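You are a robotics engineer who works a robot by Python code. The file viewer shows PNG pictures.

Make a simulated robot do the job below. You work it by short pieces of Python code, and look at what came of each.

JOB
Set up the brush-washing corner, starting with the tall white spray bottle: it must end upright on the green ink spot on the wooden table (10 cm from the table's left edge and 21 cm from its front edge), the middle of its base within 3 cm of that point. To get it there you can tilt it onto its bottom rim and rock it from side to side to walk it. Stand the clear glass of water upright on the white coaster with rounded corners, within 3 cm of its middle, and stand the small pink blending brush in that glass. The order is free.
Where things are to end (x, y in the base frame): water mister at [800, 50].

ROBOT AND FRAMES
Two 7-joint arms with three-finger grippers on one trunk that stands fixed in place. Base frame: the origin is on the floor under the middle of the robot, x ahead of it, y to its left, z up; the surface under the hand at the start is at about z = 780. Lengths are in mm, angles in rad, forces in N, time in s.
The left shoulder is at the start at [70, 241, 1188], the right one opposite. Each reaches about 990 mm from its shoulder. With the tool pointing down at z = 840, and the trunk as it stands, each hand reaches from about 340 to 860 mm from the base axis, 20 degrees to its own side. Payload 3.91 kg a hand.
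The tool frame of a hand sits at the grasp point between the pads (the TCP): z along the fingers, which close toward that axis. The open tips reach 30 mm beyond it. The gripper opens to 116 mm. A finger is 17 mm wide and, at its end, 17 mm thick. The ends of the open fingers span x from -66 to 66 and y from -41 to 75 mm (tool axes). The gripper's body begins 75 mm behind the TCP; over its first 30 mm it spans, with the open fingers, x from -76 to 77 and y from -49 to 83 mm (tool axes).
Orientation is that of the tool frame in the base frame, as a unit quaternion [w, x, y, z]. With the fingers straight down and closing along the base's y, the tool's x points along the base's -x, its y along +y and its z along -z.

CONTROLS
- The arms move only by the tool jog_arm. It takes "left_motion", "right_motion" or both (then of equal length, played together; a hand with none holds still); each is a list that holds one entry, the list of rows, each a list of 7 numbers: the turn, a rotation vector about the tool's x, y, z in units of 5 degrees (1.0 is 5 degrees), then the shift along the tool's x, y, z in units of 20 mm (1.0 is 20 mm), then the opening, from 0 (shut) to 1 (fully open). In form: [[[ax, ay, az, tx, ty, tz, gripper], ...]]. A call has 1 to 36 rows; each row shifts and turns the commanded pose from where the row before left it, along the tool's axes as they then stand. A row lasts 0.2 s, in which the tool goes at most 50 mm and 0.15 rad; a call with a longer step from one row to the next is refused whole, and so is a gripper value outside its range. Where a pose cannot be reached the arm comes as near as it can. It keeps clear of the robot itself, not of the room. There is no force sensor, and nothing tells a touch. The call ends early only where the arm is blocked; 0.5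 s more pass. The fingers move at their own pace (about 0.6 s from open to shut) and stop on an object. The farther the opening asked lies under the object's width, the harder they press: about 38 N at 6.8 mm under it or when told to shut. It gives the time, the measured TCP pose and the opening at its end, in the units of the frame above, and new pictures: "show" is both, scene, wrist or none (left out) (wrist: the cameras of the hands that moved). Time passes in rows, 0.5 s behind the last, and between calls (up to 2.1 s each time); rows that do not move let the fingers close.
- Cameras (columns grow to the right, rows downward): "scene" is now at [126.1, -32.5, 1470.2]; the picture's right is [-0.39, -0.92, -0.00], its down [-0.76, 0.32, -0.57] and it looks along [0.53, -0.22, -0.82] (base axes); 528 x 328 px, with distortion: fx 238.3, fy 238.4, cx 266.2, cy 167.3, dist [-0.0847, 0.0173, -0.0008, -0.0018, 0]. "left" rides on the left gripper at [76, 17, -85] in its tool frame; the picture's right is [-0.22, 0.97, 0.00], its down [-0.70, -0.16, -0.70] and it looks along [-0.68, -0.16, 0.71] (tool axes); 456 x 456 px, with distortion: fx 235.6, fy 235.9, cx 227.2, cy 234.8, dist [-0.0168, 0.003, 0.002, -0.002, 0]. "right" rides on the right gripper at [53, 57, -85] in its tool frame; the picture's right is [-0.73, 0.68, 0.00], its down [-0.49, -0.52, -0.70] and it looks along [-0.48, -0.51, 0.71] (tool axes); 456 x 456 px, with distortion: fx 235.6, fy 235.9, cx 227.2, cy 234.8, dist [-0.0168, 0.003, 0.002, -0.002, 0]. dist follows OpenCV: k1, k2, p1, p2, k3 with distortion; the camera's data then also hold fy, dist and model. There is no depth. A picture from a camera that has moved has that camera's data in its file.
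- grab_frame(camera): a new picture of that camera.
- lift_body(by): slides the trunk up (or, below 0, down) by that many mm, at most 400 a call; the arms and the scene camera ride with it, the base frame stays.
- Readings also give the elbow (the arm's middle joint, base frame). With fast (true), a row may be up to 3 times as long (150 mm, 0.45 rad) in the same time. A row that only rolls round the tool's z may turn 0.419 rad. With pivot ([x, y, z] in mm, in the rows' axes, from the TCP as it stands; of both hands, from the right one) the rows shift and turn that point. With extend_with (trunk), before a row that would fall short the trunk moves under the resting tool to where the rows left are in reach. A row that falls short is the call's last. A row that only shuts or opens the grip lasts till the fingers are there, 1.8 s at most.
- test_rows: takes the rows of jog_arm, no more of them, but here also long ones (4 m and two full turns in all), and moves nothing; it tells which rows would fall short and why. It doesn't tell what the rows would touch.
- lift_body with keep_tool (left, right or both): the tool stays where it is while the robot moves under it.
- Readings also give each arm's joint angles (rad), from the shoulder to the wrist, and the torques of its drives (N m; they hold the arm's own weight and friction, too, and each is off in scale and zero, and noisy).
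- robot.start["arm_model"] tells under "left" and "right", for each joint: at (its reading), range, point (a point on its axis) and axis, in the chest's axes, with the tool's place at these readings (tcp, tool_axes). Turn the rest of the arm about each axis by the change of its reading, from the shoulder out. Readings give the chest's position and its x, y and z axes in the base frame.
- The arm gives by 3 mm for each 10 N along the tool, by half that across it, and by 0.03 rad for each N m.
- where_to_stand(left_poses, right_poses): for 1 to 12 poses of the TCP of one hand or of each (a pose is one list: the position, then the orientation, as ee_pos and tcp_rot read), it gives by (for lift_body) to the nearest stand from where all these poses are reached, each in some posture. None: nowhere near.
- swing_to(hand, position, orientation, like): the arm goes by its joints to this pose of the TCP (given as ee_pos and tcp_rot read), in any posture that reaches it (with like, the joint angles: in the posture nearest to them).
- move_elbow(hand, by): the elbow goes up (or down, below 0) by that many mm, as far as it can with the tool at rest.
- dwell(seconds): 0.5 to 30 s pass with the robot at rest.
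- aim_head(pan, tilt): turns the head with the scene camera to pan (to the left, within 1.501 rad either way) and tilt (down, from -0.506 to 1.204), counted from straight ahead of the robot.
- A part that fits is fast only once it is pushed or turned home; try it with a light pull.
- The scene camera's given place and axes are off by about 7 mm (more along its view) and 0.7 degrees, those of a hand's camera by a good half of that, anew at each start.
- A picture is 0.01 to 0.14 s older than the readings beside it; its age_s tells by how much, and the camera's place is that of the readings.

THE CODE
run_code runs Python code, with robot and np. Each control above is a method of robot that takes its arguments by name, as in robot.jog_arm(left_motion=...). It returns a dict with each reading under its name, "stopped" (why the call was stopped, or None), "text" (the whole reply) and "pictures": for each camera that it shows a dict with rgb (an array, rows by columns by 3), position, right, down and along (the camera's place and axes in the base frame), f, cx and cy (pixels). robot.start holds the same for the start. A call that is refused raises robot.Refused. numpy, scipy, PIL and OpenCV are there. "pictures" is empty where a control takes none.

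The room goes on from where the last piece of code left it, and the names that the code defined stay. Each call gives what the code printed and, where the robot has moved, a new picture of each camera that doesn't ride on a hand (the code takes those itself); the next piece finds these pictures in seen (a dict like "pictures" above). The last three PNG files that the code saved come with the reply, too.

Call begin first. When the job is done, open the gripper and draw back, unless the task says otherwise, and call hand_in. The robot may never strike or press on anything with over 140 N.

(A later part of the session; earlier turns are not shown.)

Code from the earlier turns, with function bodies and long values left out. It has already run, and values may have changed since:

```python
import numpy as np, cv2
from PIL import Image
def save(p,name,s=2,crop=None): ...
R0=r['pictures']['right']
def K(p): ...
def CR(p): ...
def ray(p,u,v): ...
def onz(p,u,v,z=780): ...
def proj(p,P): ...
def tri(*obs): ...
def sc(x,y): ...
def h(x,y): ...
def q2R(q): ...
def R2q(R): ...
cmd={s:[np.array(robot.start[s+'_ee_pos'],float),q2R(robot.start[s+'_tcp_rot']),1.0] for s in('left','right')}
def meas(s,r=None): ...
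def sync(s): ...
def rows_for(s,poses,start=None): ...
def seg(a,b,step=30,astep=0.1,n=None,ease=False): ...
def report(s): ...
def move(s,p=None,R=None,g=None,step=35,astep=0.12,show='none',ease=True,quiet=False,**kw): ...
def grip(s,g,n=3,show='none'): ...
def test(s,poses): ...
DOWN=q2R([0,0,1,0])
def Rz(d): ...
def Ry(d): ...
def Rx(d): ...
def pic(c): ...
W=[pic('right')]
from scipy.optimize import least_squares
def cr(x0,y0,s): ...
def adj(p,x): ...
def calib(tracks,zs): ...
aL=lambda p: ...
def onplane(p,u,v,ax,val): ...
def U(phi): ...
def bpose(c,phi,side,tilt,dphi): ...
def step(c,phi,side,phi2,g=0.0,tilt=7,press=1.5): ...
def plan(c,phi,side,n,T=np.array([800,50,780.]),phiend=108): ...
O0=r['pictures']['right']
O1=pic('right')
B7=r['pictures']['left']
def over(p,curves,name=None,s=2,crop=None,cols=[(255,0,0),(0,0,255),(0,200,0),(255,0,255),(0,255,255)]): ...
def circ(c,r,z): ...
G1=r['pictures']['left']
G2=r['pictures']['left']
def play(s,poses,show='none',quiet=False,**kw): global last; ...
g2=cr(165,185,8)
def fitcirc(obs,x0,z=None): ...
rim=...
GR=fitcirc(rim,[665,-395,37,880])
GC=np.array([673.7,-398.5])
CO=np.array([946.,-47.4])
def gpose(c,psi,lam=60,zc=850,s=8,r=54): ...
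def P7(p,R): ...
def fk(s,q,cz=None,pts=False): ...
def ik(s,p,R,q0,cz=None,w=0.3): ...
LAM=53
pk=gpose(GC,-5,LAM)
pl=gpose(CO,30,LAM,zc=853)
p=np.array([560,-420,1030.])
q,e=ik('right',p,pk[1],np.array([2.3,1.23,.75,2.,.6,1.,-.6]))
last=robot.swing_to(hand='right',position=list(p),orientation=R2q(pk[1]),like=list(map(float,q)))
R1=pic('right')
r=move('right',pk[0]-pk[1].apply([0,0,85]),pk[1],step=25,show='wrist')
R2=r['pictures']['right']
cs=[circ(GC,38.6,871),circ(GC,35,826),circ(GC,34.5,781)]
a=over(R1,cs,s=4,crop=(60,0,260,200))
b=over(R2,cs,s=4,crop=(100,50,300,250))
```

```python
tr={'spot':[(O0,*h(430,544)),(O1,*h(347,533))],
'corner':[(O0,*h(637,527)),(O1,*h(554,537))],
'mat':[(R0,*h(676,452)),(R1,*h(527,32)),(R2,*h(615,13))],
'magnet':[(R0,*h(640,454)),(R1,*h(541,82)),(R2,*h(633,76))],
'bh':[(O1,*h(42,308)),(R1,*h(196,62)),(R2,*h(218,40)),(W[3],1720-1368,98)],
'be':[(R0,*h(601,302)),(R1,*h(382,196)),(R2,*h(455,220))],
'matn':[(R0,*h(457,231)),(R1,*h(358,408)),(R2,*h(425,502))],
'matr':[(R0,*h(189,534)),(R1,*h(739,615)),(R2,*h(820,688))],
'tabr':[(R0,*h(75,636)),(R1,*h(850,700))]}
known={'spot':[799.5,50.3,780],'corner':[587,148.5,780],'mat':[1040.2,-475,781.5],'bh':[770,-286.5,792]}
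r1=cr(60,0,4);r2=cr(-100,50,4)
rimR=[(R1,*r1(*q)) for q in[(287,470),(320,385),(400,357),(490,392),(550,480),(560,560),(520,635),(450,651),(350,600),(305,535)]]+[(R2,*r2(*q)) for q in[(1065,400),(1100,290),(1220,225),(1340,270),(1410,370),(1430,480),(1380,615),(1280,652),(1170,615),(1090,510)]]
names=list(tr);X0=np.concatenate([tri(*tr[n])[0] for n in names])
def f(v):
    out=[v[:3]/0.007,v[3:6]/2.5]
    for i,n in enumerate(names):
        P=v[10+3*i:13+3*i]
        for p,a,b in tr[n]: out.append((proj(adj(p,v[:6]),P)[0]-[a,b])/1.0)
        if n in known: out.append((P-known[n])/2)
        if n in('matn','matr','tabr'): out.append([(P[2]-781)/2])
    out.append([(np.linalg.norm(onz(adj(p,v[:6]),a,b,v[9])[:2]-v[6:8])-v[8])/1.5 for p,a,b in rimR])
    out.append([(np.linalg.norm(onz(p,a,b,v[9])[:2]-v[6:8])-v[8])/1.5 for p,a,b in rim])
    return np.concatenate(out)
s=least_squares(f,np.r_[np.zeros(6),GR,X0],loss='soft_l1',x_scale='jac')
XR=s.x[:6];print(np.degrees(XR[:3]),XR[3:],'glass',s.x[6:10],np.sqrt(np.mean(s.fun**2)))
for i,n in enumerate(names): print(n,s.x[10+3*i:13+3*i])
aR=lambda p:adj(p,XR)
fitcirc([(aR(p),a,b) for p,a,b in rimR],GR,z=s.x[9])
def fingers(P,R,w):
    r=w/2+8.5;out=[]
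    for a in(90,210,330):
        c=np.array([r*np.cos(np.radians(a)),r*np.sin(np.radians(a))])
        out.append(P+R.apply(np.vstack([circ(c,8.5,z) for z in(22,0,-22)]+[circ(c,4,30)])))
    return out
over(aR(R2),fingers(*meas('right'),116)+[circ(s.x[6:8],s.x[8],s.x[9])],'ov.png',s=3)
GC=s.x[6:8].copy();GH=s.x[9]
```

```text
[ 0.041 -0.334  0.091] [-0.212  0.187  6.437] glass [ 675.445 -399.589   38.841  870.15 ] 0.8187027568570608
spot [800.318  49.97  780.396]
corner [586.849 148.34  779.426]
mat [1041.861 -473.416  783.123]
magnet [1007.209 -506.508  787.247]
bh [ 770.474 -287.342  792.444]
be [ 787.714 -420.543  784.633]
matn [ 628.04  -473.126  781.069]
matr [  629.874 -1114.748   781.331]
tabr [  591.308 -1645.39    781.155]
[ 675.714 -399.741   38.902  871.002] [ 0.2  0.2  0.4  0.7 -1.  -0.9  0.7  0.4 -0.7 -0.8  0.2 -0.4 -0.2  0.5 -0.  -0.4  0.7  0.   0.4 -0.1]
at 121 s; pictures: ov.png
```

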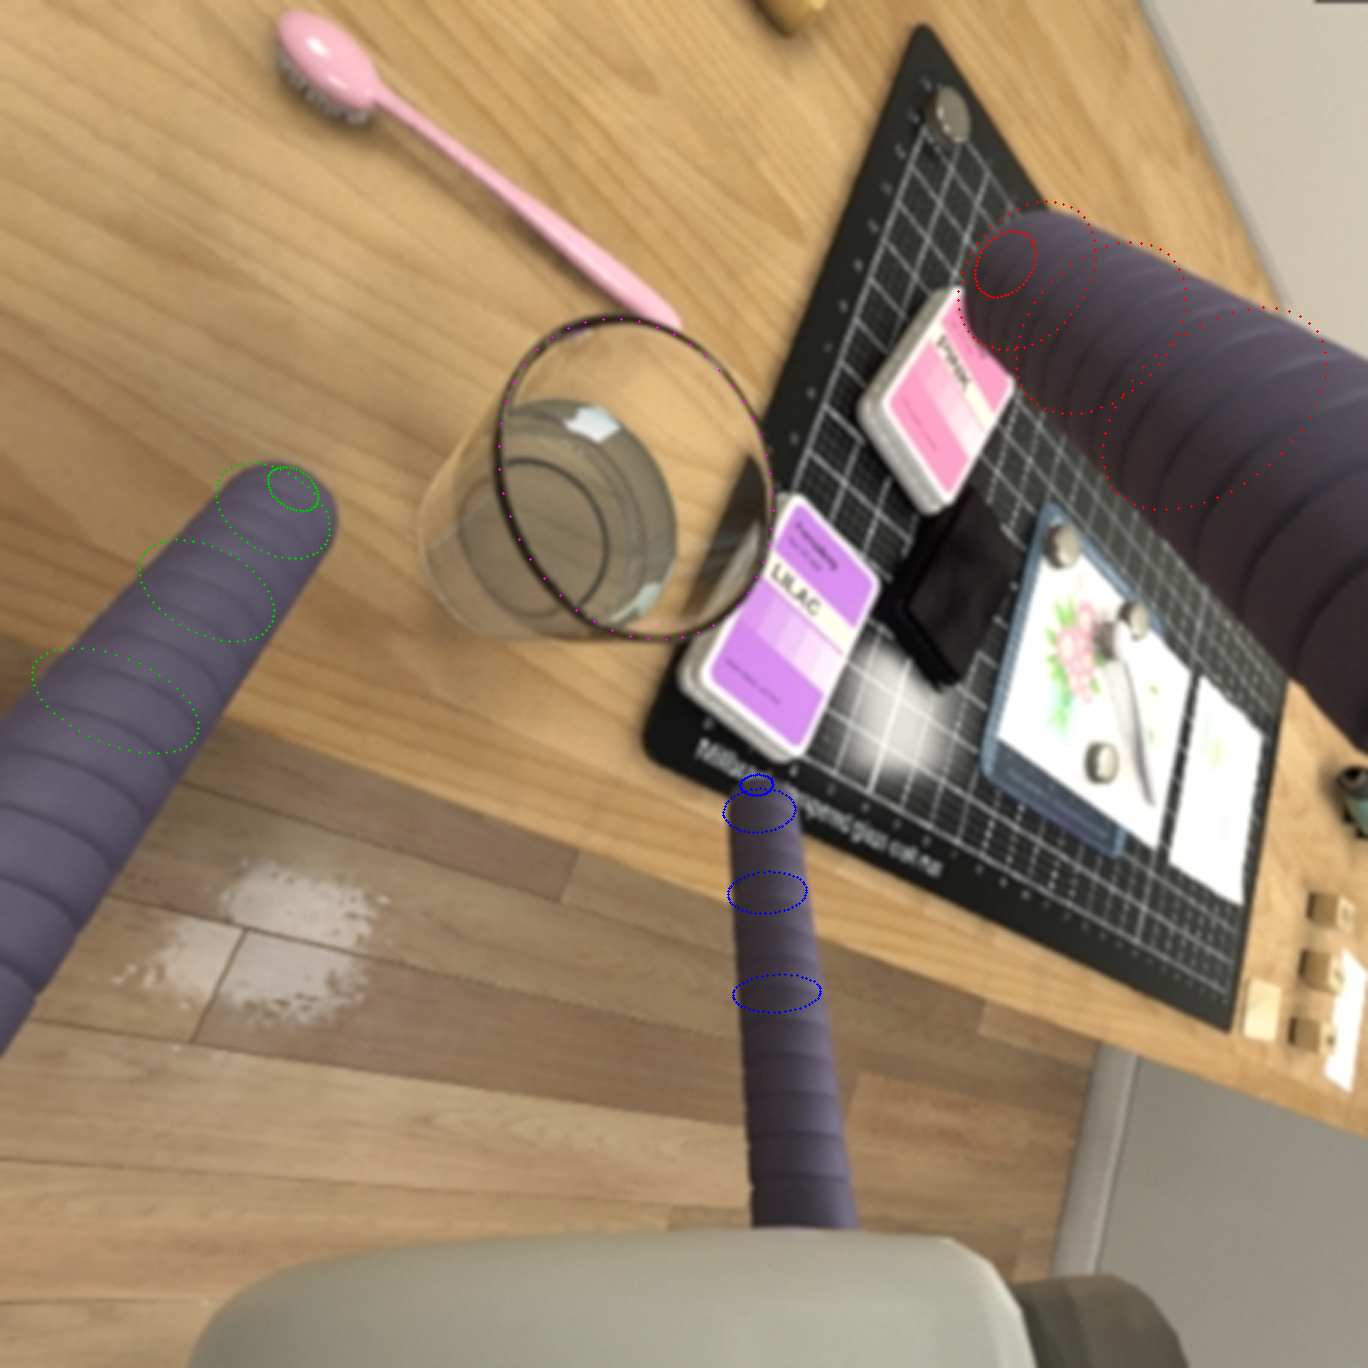

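```python
pk=gpose(GC,-5,LAM,zc=848,s=4)
move('right',pk[0]-pk[1].apply([0,0,70]),pk[1],quiet=True)
r=move('right',pk[0],pk[1],step=15,show='wrist'); R3=r['pictures']['right']
c=cmd['right']
r=play('right',[(c[0],c[1],g) for g in(.93,.88,.85,.82,.79,.76,.73,.70,.70)],show='wrist'); R4=r['pictures']['right']
cs=[circ(GC,38.8,870.5),circ(GC,34.5,781)]
Image.fromarray(np.hstack([over(aR(R3),cs),over(aR(R4),cs)])).save('ov.png')
save(pic('left'),'l.png')
```

```text
right t 123.9 pos [ 689.1 -402.2  871.3] err [ 0.651 -1.473 -0.67 ] aerr [-0.254  0.135 -0.111] w 115.7 stopped None
   q [2.26, 1.3, 0.836, 2.019, 0.632, 0.984, -0.735] tau [20.3, -7.6, 11.37, -3.62, -0.96, -0.49, -0.05] elbow [178.9, -591.7, 1054.5] chest z 995.5
right t 136.0 pos [ 689.3 -402.4  871.1] err [ 0.851 -1.673 -0.87 ] aerr [ 0.039  0.195 -0.149] w 90.8 stopped None
   q [2.262, 1.3, 0.836, 2.019, 0.639, 0.981, -0.735] tau [22.17, -7.38, 12.04, -3.83, -0.99, -0.51, -0.05] elbow [176.9, -592.4, 1055.9] chest z 995.5
at 138 s; pictures: scene, ov.png, l.png
```

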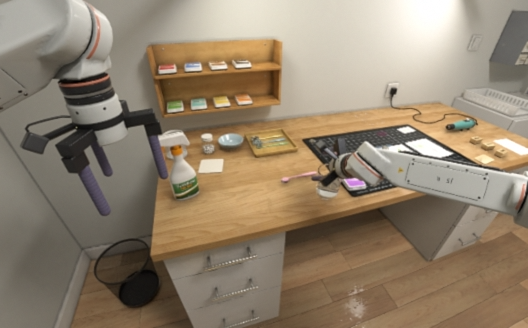

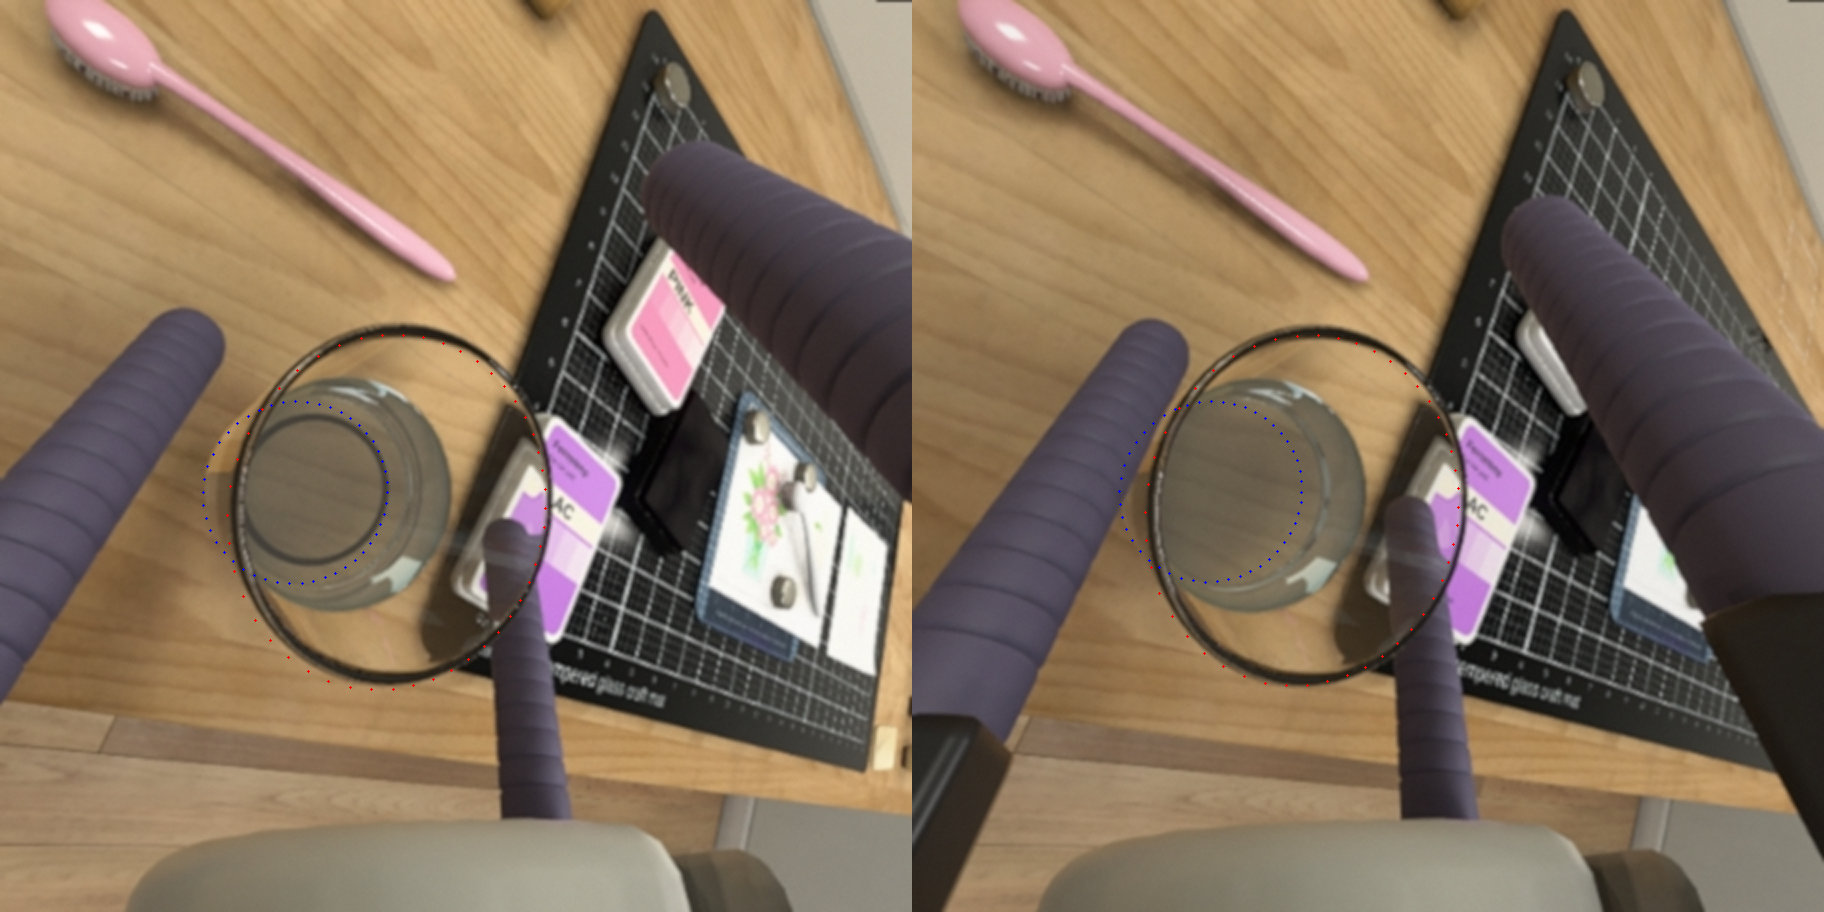

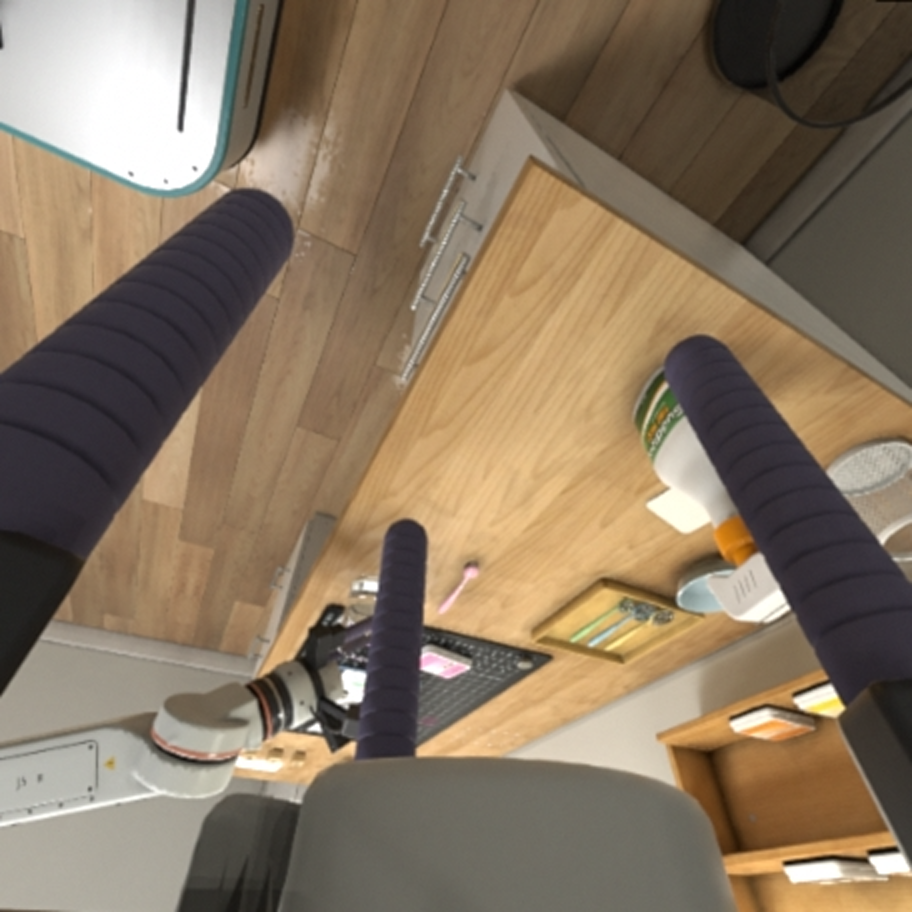

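```python
r=move('right',pk[0]+[0,0,12],step=5,show='wrist'); R5=r['pictures']['right']
robot.dwell(seconds=1.0); R5b=pic('right')
save(np.hstack([p['rgb'][140:370,80:310] for p in(R4,R5,R5b)]),'r.png',2.5)
S=pic('scene');save(S,'s.png',6,(280,135,400,220))
```

```text
right t 141.0 pos [ 689.1 -399.4  881.8] err [ 0.651  1.327 -2.17 ] aerr [ 0.108  0.119 -0.111] w 90.8 stopped None
   q [2.283, 1.299, 0.841, 2.019, 0.661, 1.0, -0.757] tau [23.55, -8.25, 13.09, -3.89, -1.29, -0.75, 0.0] elbow [178.6, -591.3, 1060.5] chest z 995.5
at 144 s; pictures: scene, r.png, s.png
```

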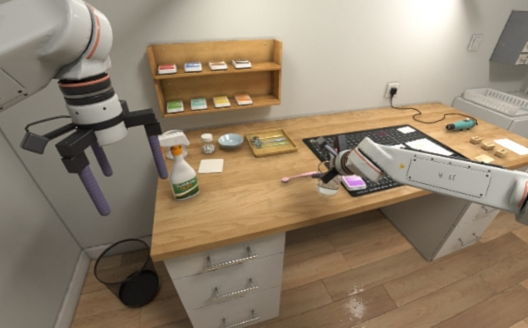

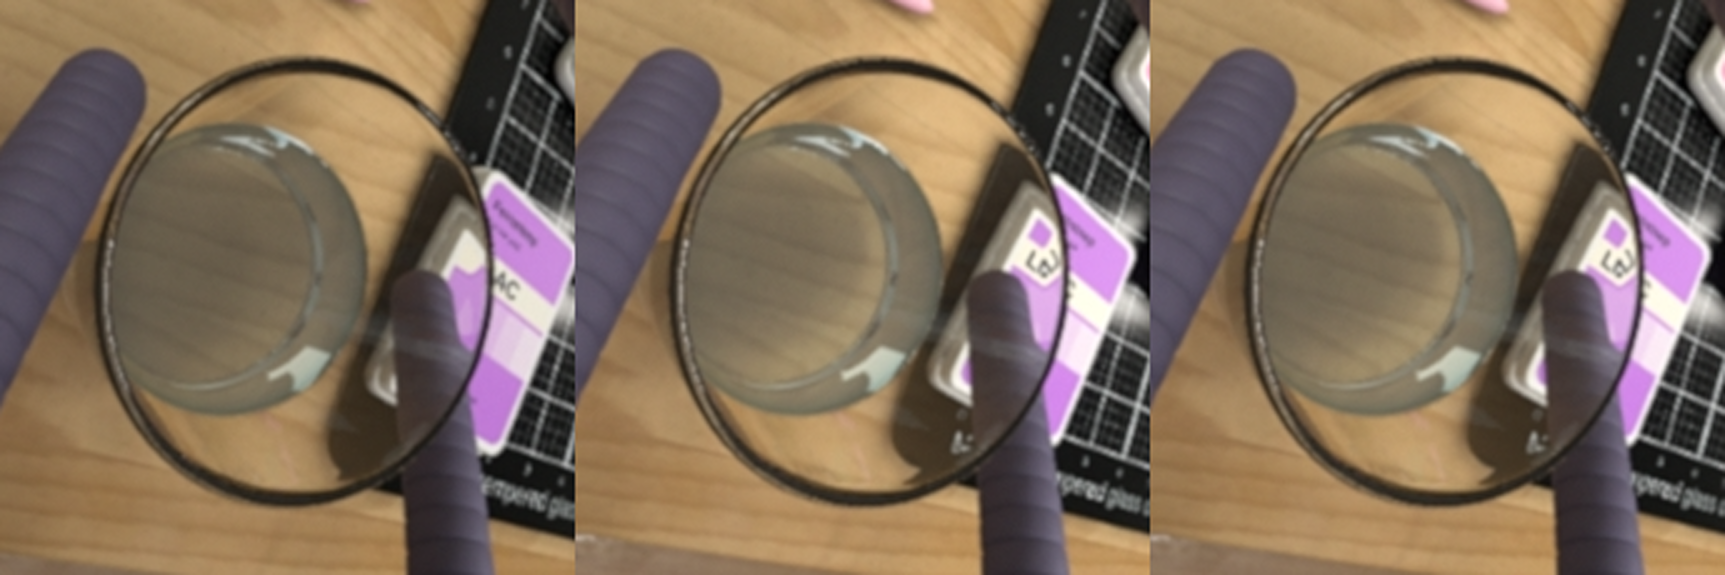

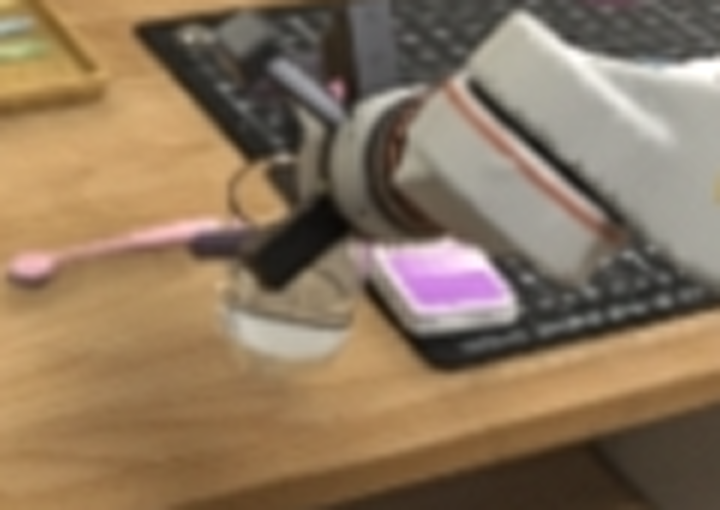

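```python
def gp2(c,psi,dz): 
    p,R=gpose(c,psi,LAM,zc=848+dz,s=4); return p,R
move('right',pk[0]+[0,0,45],step=12,quiet=True)
p,R=gp2([880,-150],25,45)
test('right',[(p,R,.7),(*gp2(CO,30,25),.7),(*gp2(CO,30,0),.7)])
r=move('right',p,R,step=18,astep=0.05,show='wrist'); R6=r['pictures']['right']; 
robot.aim_head(pan=-0.1,tilt=0.55)
sq=np.array([[913.8,6.6,783],[998.5,-13.5,783],[979.2,-101.6,783],[892.6,-81.2,783],[946,-47.4,783]])
over(aR(R6),[circ([880,-150],38.8,915.5),sq],'r.png')
save(pic('scene'),'s.png',5,(170,110,370,240))
```

```text
every row is in reach
right t 154.1 pos [ 891.4 -144.9  918.1] err [-0.431 -0.417  1.13 ] aerr [ 0.22   0.141 -0.049] w 90.8 stopped None
   q [1.908, 0.565, 1.155, 1.243, 1.503, 0.63, -1.419] tau [41.35, -1.17, 11.81, -7.08, -0.38, -1.1, -0.09] elbow [384.4, -412.3, 1091.4] chest z 994.5
at 157 s; pictures: scene, r.png, s.png
```

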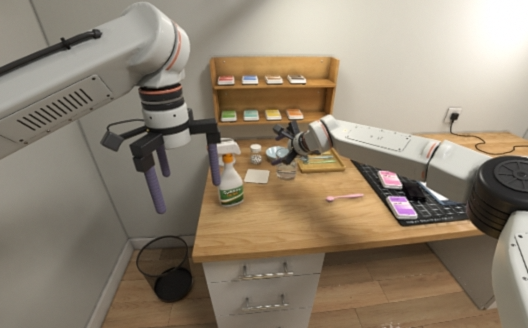

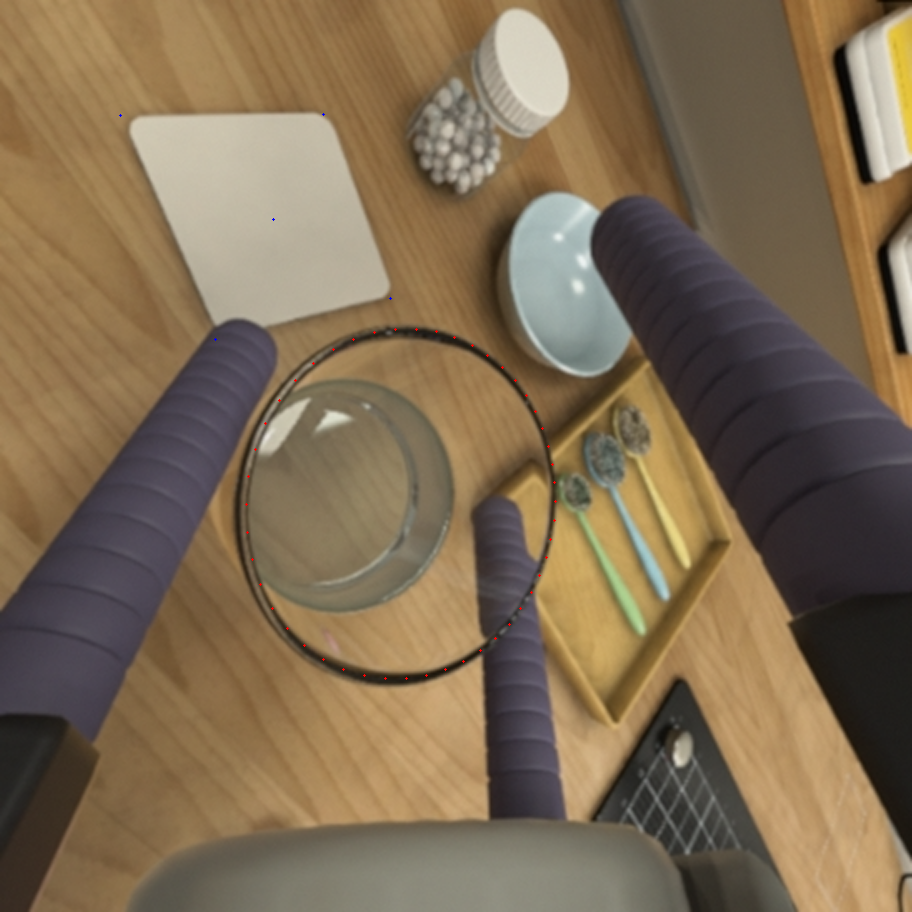

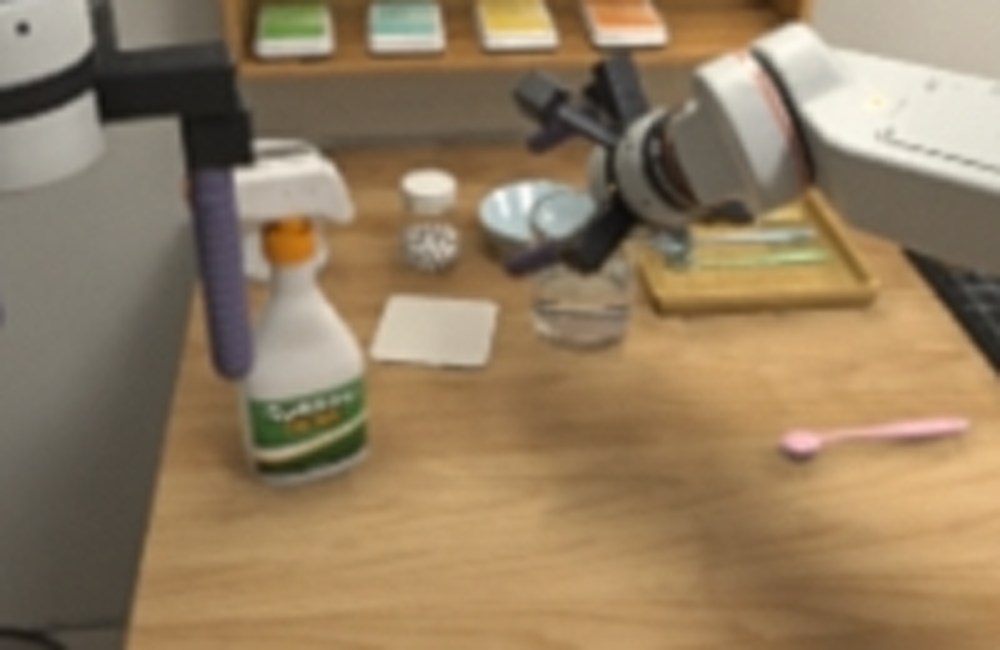

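```python
CO=np.array([947.3,-47.7])
move('right',*gp2(CO,31,25),step=14,astep=0.05)
r=move('right',*gp2(CO,31,8),step=6,show='wrist'); R7=r['pictures']['right']
over(aR(R7),[circ(CO,38.8,878.5),sq,circ(CO,34.5,789)],'r.png')
save(pic('scene'),'s.png',5,(170,110,370,240))
```

```text
right t 162.0 pos [959.9 -41.4 895.3] err [ 1.41  -0.424 -1.67 ] aerr [0.015 0.212 0.095] w 90.8 stopped None
   q [1.702, 0.188, 1.347, 0.668, 1.726, 0.73, -1.894] tau [46.54, 0.69, 7.84, -5.08, -0.11, -1.11, -0.06] elbow [435.8, -280.1, 1036.4] chest z 994.7
right t 163.6 pos [960.2 -39.1 877.4] err [ 1.71   1.876 -2.57 ] aerr [0.015 0.212 0.095] w 90.8 stopped None
   q [1.679, 0.187, 1.347, 0.668, 1.721, 0.703, -1.885] tau [46.38, 0.33, 8.04, -5.37, -0.13, -1.04, -0.03] elbow [435.3, -280.4, 1029.4] chest z 994.7
at 165 s; pictures: scene, r.png, s.png
```

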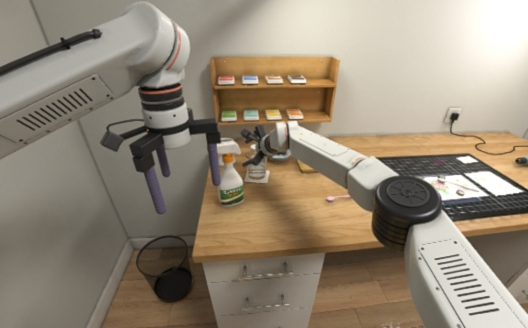

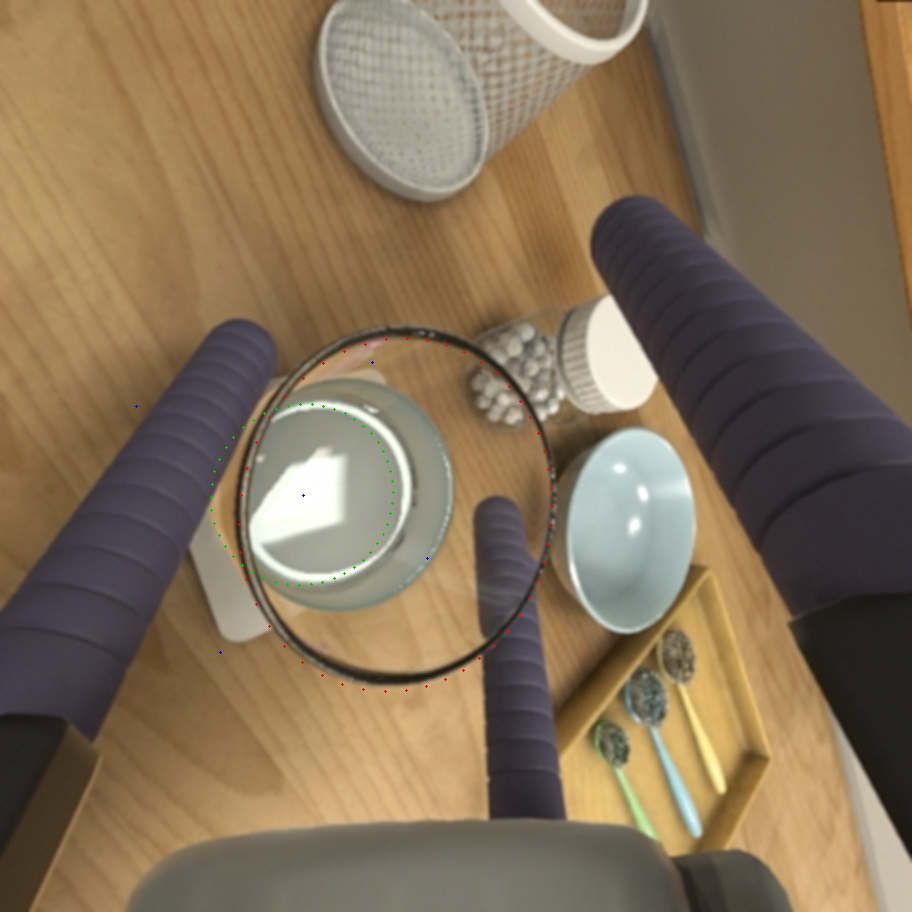

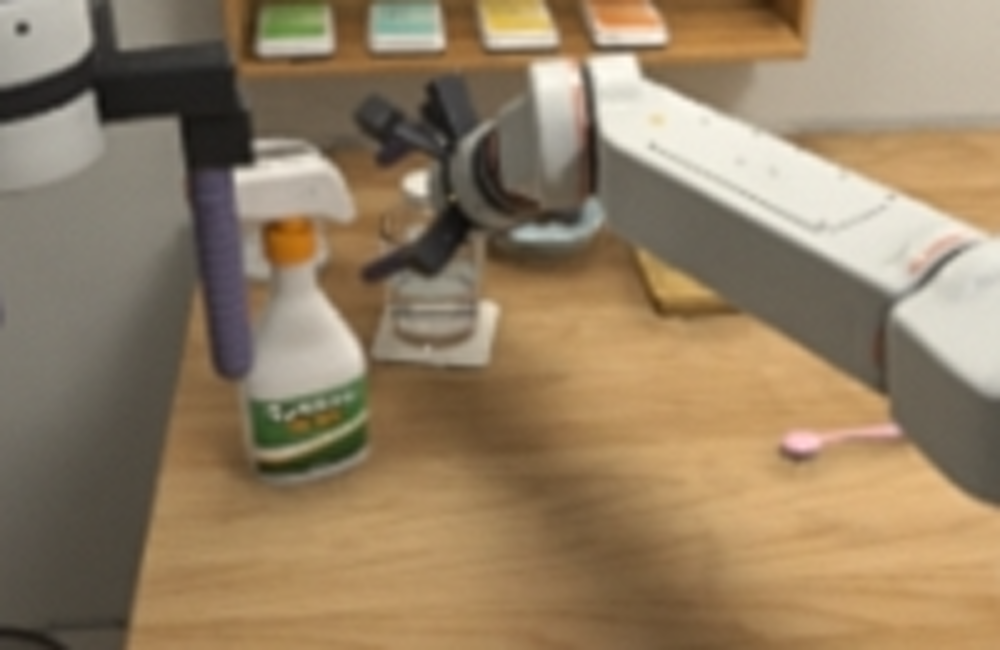

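```python
prev=R7
for dz in(4,2,0,-1.5):
    r=move('right',*gp2(CO-[1,0.5],31,dz),step=3,show='wrist'); cur=r['pictures']['right']
    g0=cv2.cvtColor(prev['rgb'],cv2.COLOR_RGB2GRAY).astype(np.float32)[0:130,20:200];g1_=cv2.cvtColor(cur['rgb'],cv2.COLOR_RGB2GRAY).astype(np.float32)[0:130,20:200]
    print(dz,'shift',np.round(cv2.phaseCorrelate(g0,g1_,cv2.createHanningWindow(g0.shape[::-1],cv2.CV_32F))[0],2)); prev=cur
save(np.hstack([p['rgb'][140:370,80:310] for p in(R7,cur)]),'r.png',3.5)
```

```text
right t 167.8 pos [958.4 -40.1 874.4] err [ 0.91   1.376 -1.57 ] aerr [-0.08   0.149 -0.026] w 90.8 stopped None
   q [1.679, 0.197, 1.34, 0.693, 1.712, 0.691, -1.862] tau [45.57, 0.49, 8.54, -5.55, 0.05, -1.0, -0.14] elbow [438.2, -281.6, 1027.8] chest z 994.7
4 shift [ 3.36 -2.41]
right t 169.6 pos [957.5 -40.  874.3] err [0.01  1.476 0.33 ] aerr [-0.131  0.059 -0.07 ] w 90.4 stopped None
   q [1.677, 0.202, 1.342, 0.695, 1.712, 0.689, -1.868] tau [39.45, 1.01, 6.14, -5.07, -0.21, -0.1, -0.01] elbow [435.5, -286.7, 1029.3] chest z 994.8
2 shift [-1.43 -2.42]
right t 170.5 pos [958.1 -41.2 874.2] err [0.61  0.276 2.23 ] aerr [-0.08   0.149 -0.026] w 90.4 stopped None
   q [1.676, 0.201, 1.342, 0.693, 1.714, 0.691, -1.869] tau [36.46, 1.06, 5.62, -5.01, -0.3, 0.02, -0.16] elbow [435.5, -286.7, 1029.3] chest z 994.8
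0 shift [-0.25 -0.48]
right t 171.4 pos [958.2 -41.  874.1] err [0.71  0.476 3.63 ] aerr [-0.131  0.059 -0.07 ] w 90.4 stopped None
   q [1.676, 0.199, 1.342, 0.689, 1.714, 0.693, -1.871] tau [32.68, 1.11, 4.36, -4.66, -0.34, 0.39, -0.17] elbow [439.9, -285.5, 1027.9] chest z 993.6
-1.5 shift [0.14 0.27]
at 172 s; pictures: scene, r.png
```

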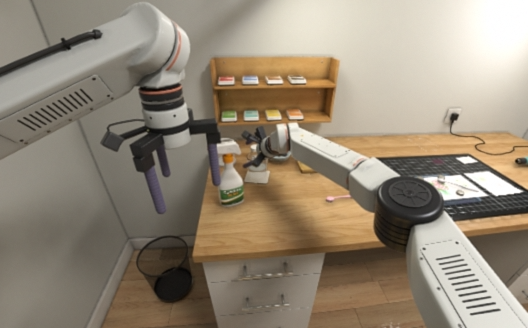

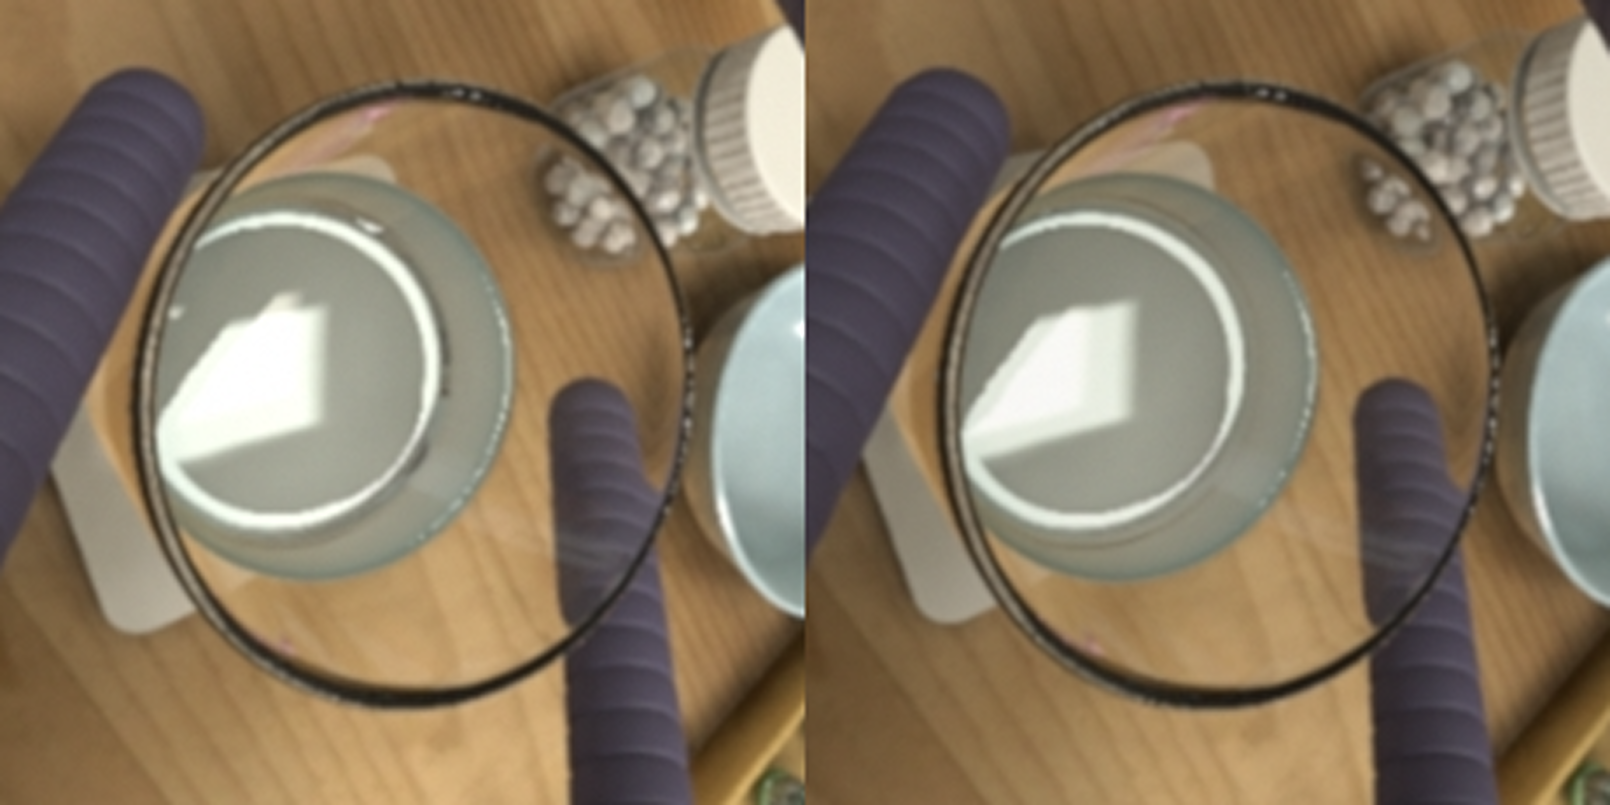

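```python
move('right',*gp2(CO-[1,0.5],31,1.5),step=3,quiet=True)
c=cmd['right']
play('right',[(c[0],c[1],g) for g in(.76,.80,.85,.92,1.0)])
r=move('right',c[0]-c[1].apply([0,0,90]),step=15,show='wrist'); R8=r['pictures']['right']
over(aR(R8),[circ(CO,38.8,872.5),sq,circ(CO,34.5,783)],'r.png')
save(pic('scene'),'s.png',5,(170,110,370,240))
```

```text
right t 176.9 pos [958.6 -42.4 873.3] err [ 1.11  -0.924 -0.17 ] aerr [-0.15   0.129  0.114] w 116.2 stopped None
   q [1.676, 0.201, 1.344, 0.689, 1.712, 0.693, -1.871] tau [42.03, 0.43, 6.9, -4.7, -0.08, -0.69, -0.08] elbow [436.2, -282.6, 1027.6] chest z 994.3
right t 179.4 pos [896.9 -79.4 927.6] err [ 1.021 -0.904 -0.034] aerr [-0.067 -0.036  0.044] w 116.2 stopped None
   q [1.857, 0.456, 1.244, 1.136, 1.58, 0.677, -1.585] tau [37.72, -0.73, 9.98, -6.43, -0.15, -0.64, -0.12] elbow [405.4, -375.5, 1080.8] chest z 994.3
at 179 s; pictures: scene, r.png, s.png
```

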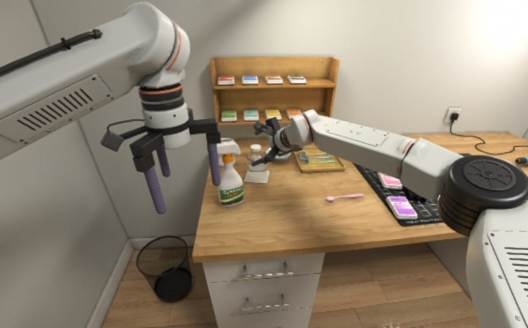

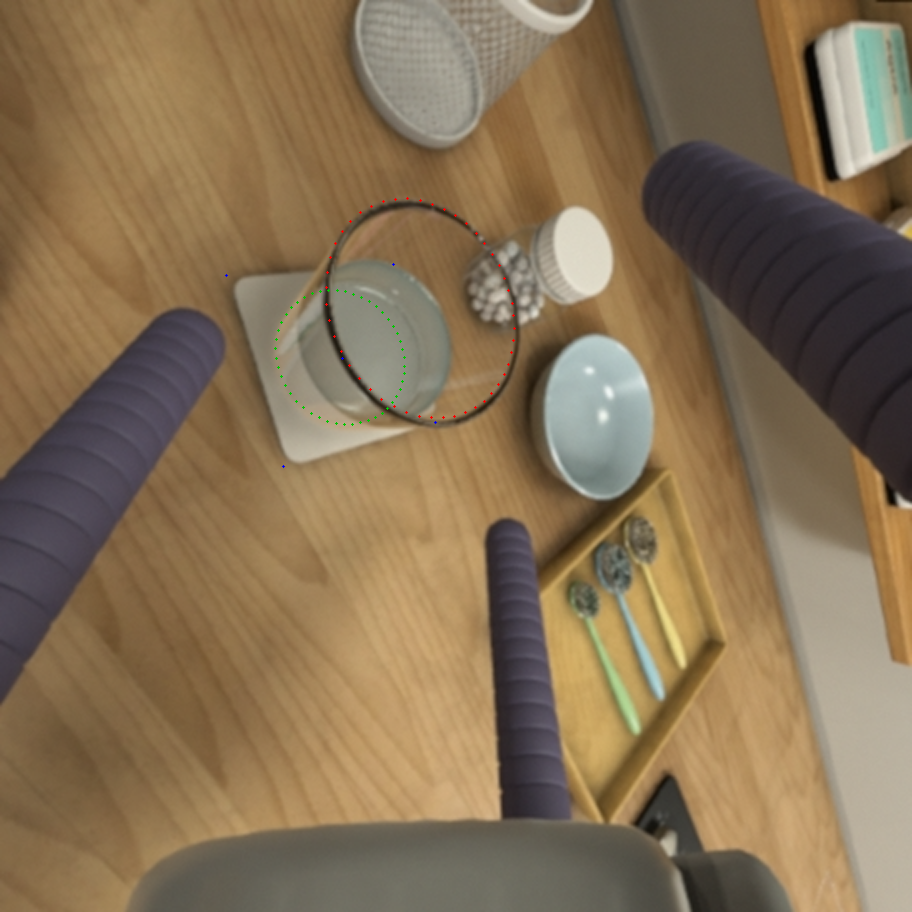

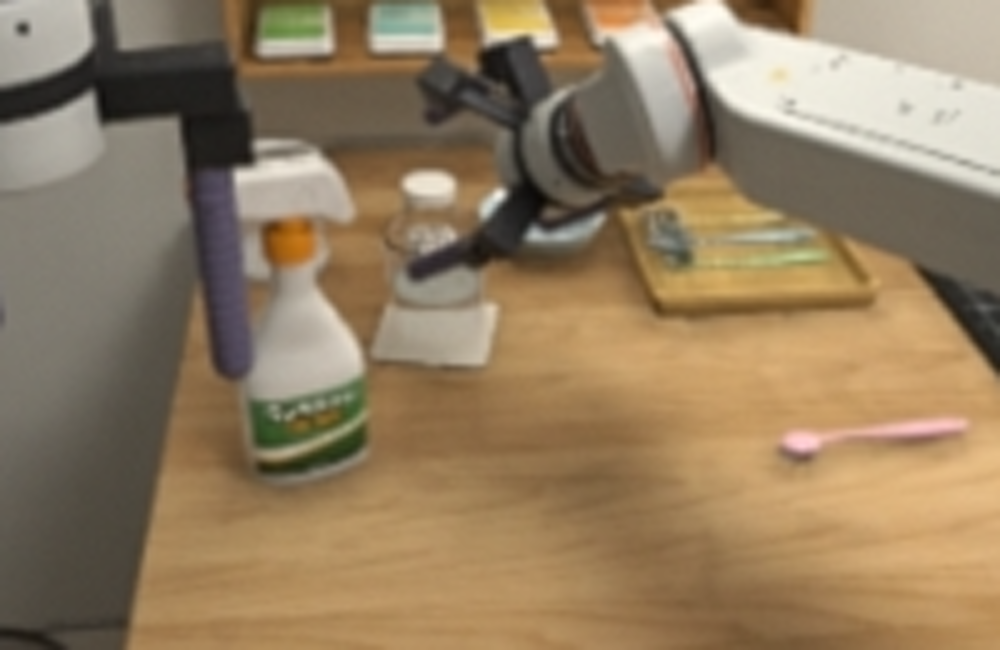

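```python
move('right',[760,-260,980],step=30)
be,res=tri((aR(R3),*h(456,279)),(aR(R1),*h(382,196)),(aL(G1),*h(594,524)),(aL(G2),*g2(495,595)),(aL(B7),*h(676,405)));print('end',be,res)
nk,res=tri((aR(R3),*h(155,70)),(aR(R1),*h(222,80)),(aR(R2),*h(253,64)),(aL(G2),*g2(985,420)),(aL(G1),*h(661,410)));print('neck',nk,res)
tp,res=tri((aR(R2),*h(187,12)),(aR(R1),*h(173,42)),(aL(G2),*g2(1115,385)),(aR(O1),*h(74,325)));print('tip',tp,res)
print(np.linalg.norm(tp-be),np.degrees(np.arctan2(*(nk-be)[[1,0]])))
Rb=Rz(97.6)*DOWN
Rm=Rz(10)*Ry(-50)*Rz(180)*DOWN
key=[(np.array([740,-330,960.]),Rm,1),(np.array([770,-385,900.]),Rb,1),(np.array([782,-388,810.]),Rb,1)]
test('right',key)
```

```text
right t 182.9 pos [ 759.  -260.9  981.3] err [-1.  -0.9  1.3] aerr [-0.067 -0.036  0.044] w 116.2 stopped None
   q [2.089, 1.038, 1.196, 1.677, 1.548, 0.813, -1.695] tau [26.56, -4.76, 11.26, -5.69, -0.2, -0.62, -0.03] elbow [260.3, -543.6, 1089.6] chest z 994.6
end [ 788.757 -422.545  781.665] [2.3, 1.5, 1.7, 2.9, 1.8]
neck [ 773.92  -301.51   791.005] [2.1, 1.1, 0.2, 1.3, 0.7]
tip [ 772.36  -272.844  790.539] [0.2, 0.4, 1.7, 2.3]
150.85706014949943 96.9887010630352
every row is in reach
at 183 s; pictures: scene
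```

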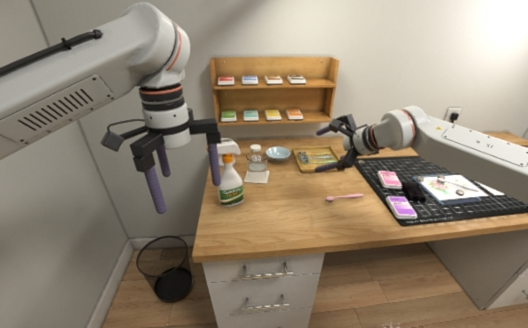

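```python
r=move('right',key[0][0],key[0][1],g=0.5,show='wrist'); R9=r['pictures']['right']
r=move('right',key[1][0],key[1][1],show='wrist'); R10=r['pictures']['right']
r=move('right',[781,-388,850],Rb,step=20,show='wrist'); R11=r['pictures']['right']
ln=np.array([be+(nk-be)*t for t in np.linspace(0,1,13)])
over(aR(R10),[ln],'a.png');over(aR(R11),[ln],'b.png')
```

```text
right t 188.3 pos [ 740.7 -330.7  959.4] err [ 0.7 -0.7 -0.6] aerr [-0.048  0.108 -0.14 ] w 58.2 stopped None
   q [2.11, 1.133, 1.182, 1.806, 1.07, 1.005, 0.361] tau [25.48, -5.28, 11.41, -4.46, -0.61, -0.65, -0.15] elbow [234.5, -563.9, 1075.8] chest z 994.6
right t 193.6 pos [ 771.  -384.5  900.9] err [1.  0.5 0.9] aerr [-0.097  0.237  0.265] w 58.2 stopped None
   q [1.96, 0.574, 1.073, 0.817, 1.354, 1.951, 0.965] tau [37.53, -2.53, 6.72, -6.7, -0.28, -0.04, -0.03] elbow [376.4, -418.3, 1107.2] chest z 994.2
right t 195.0 pos [ 780.7 -386.7  851.1] err [-0.3  1.3  1.1] aerr [-0.097  0.237  0.265] w 58.2 stopped None
   q [1.874, 0.569, 1.096, 0.791, 1.368, 1.868, 0.995] tau [38.25, -1.58, 6.99, -6.05, -0.24, -0.02, -0.04] elbow [384.9, -415.3, 1078.8] chest z 994.2
at 195 s; pictures: scene, a.png, b.png
```

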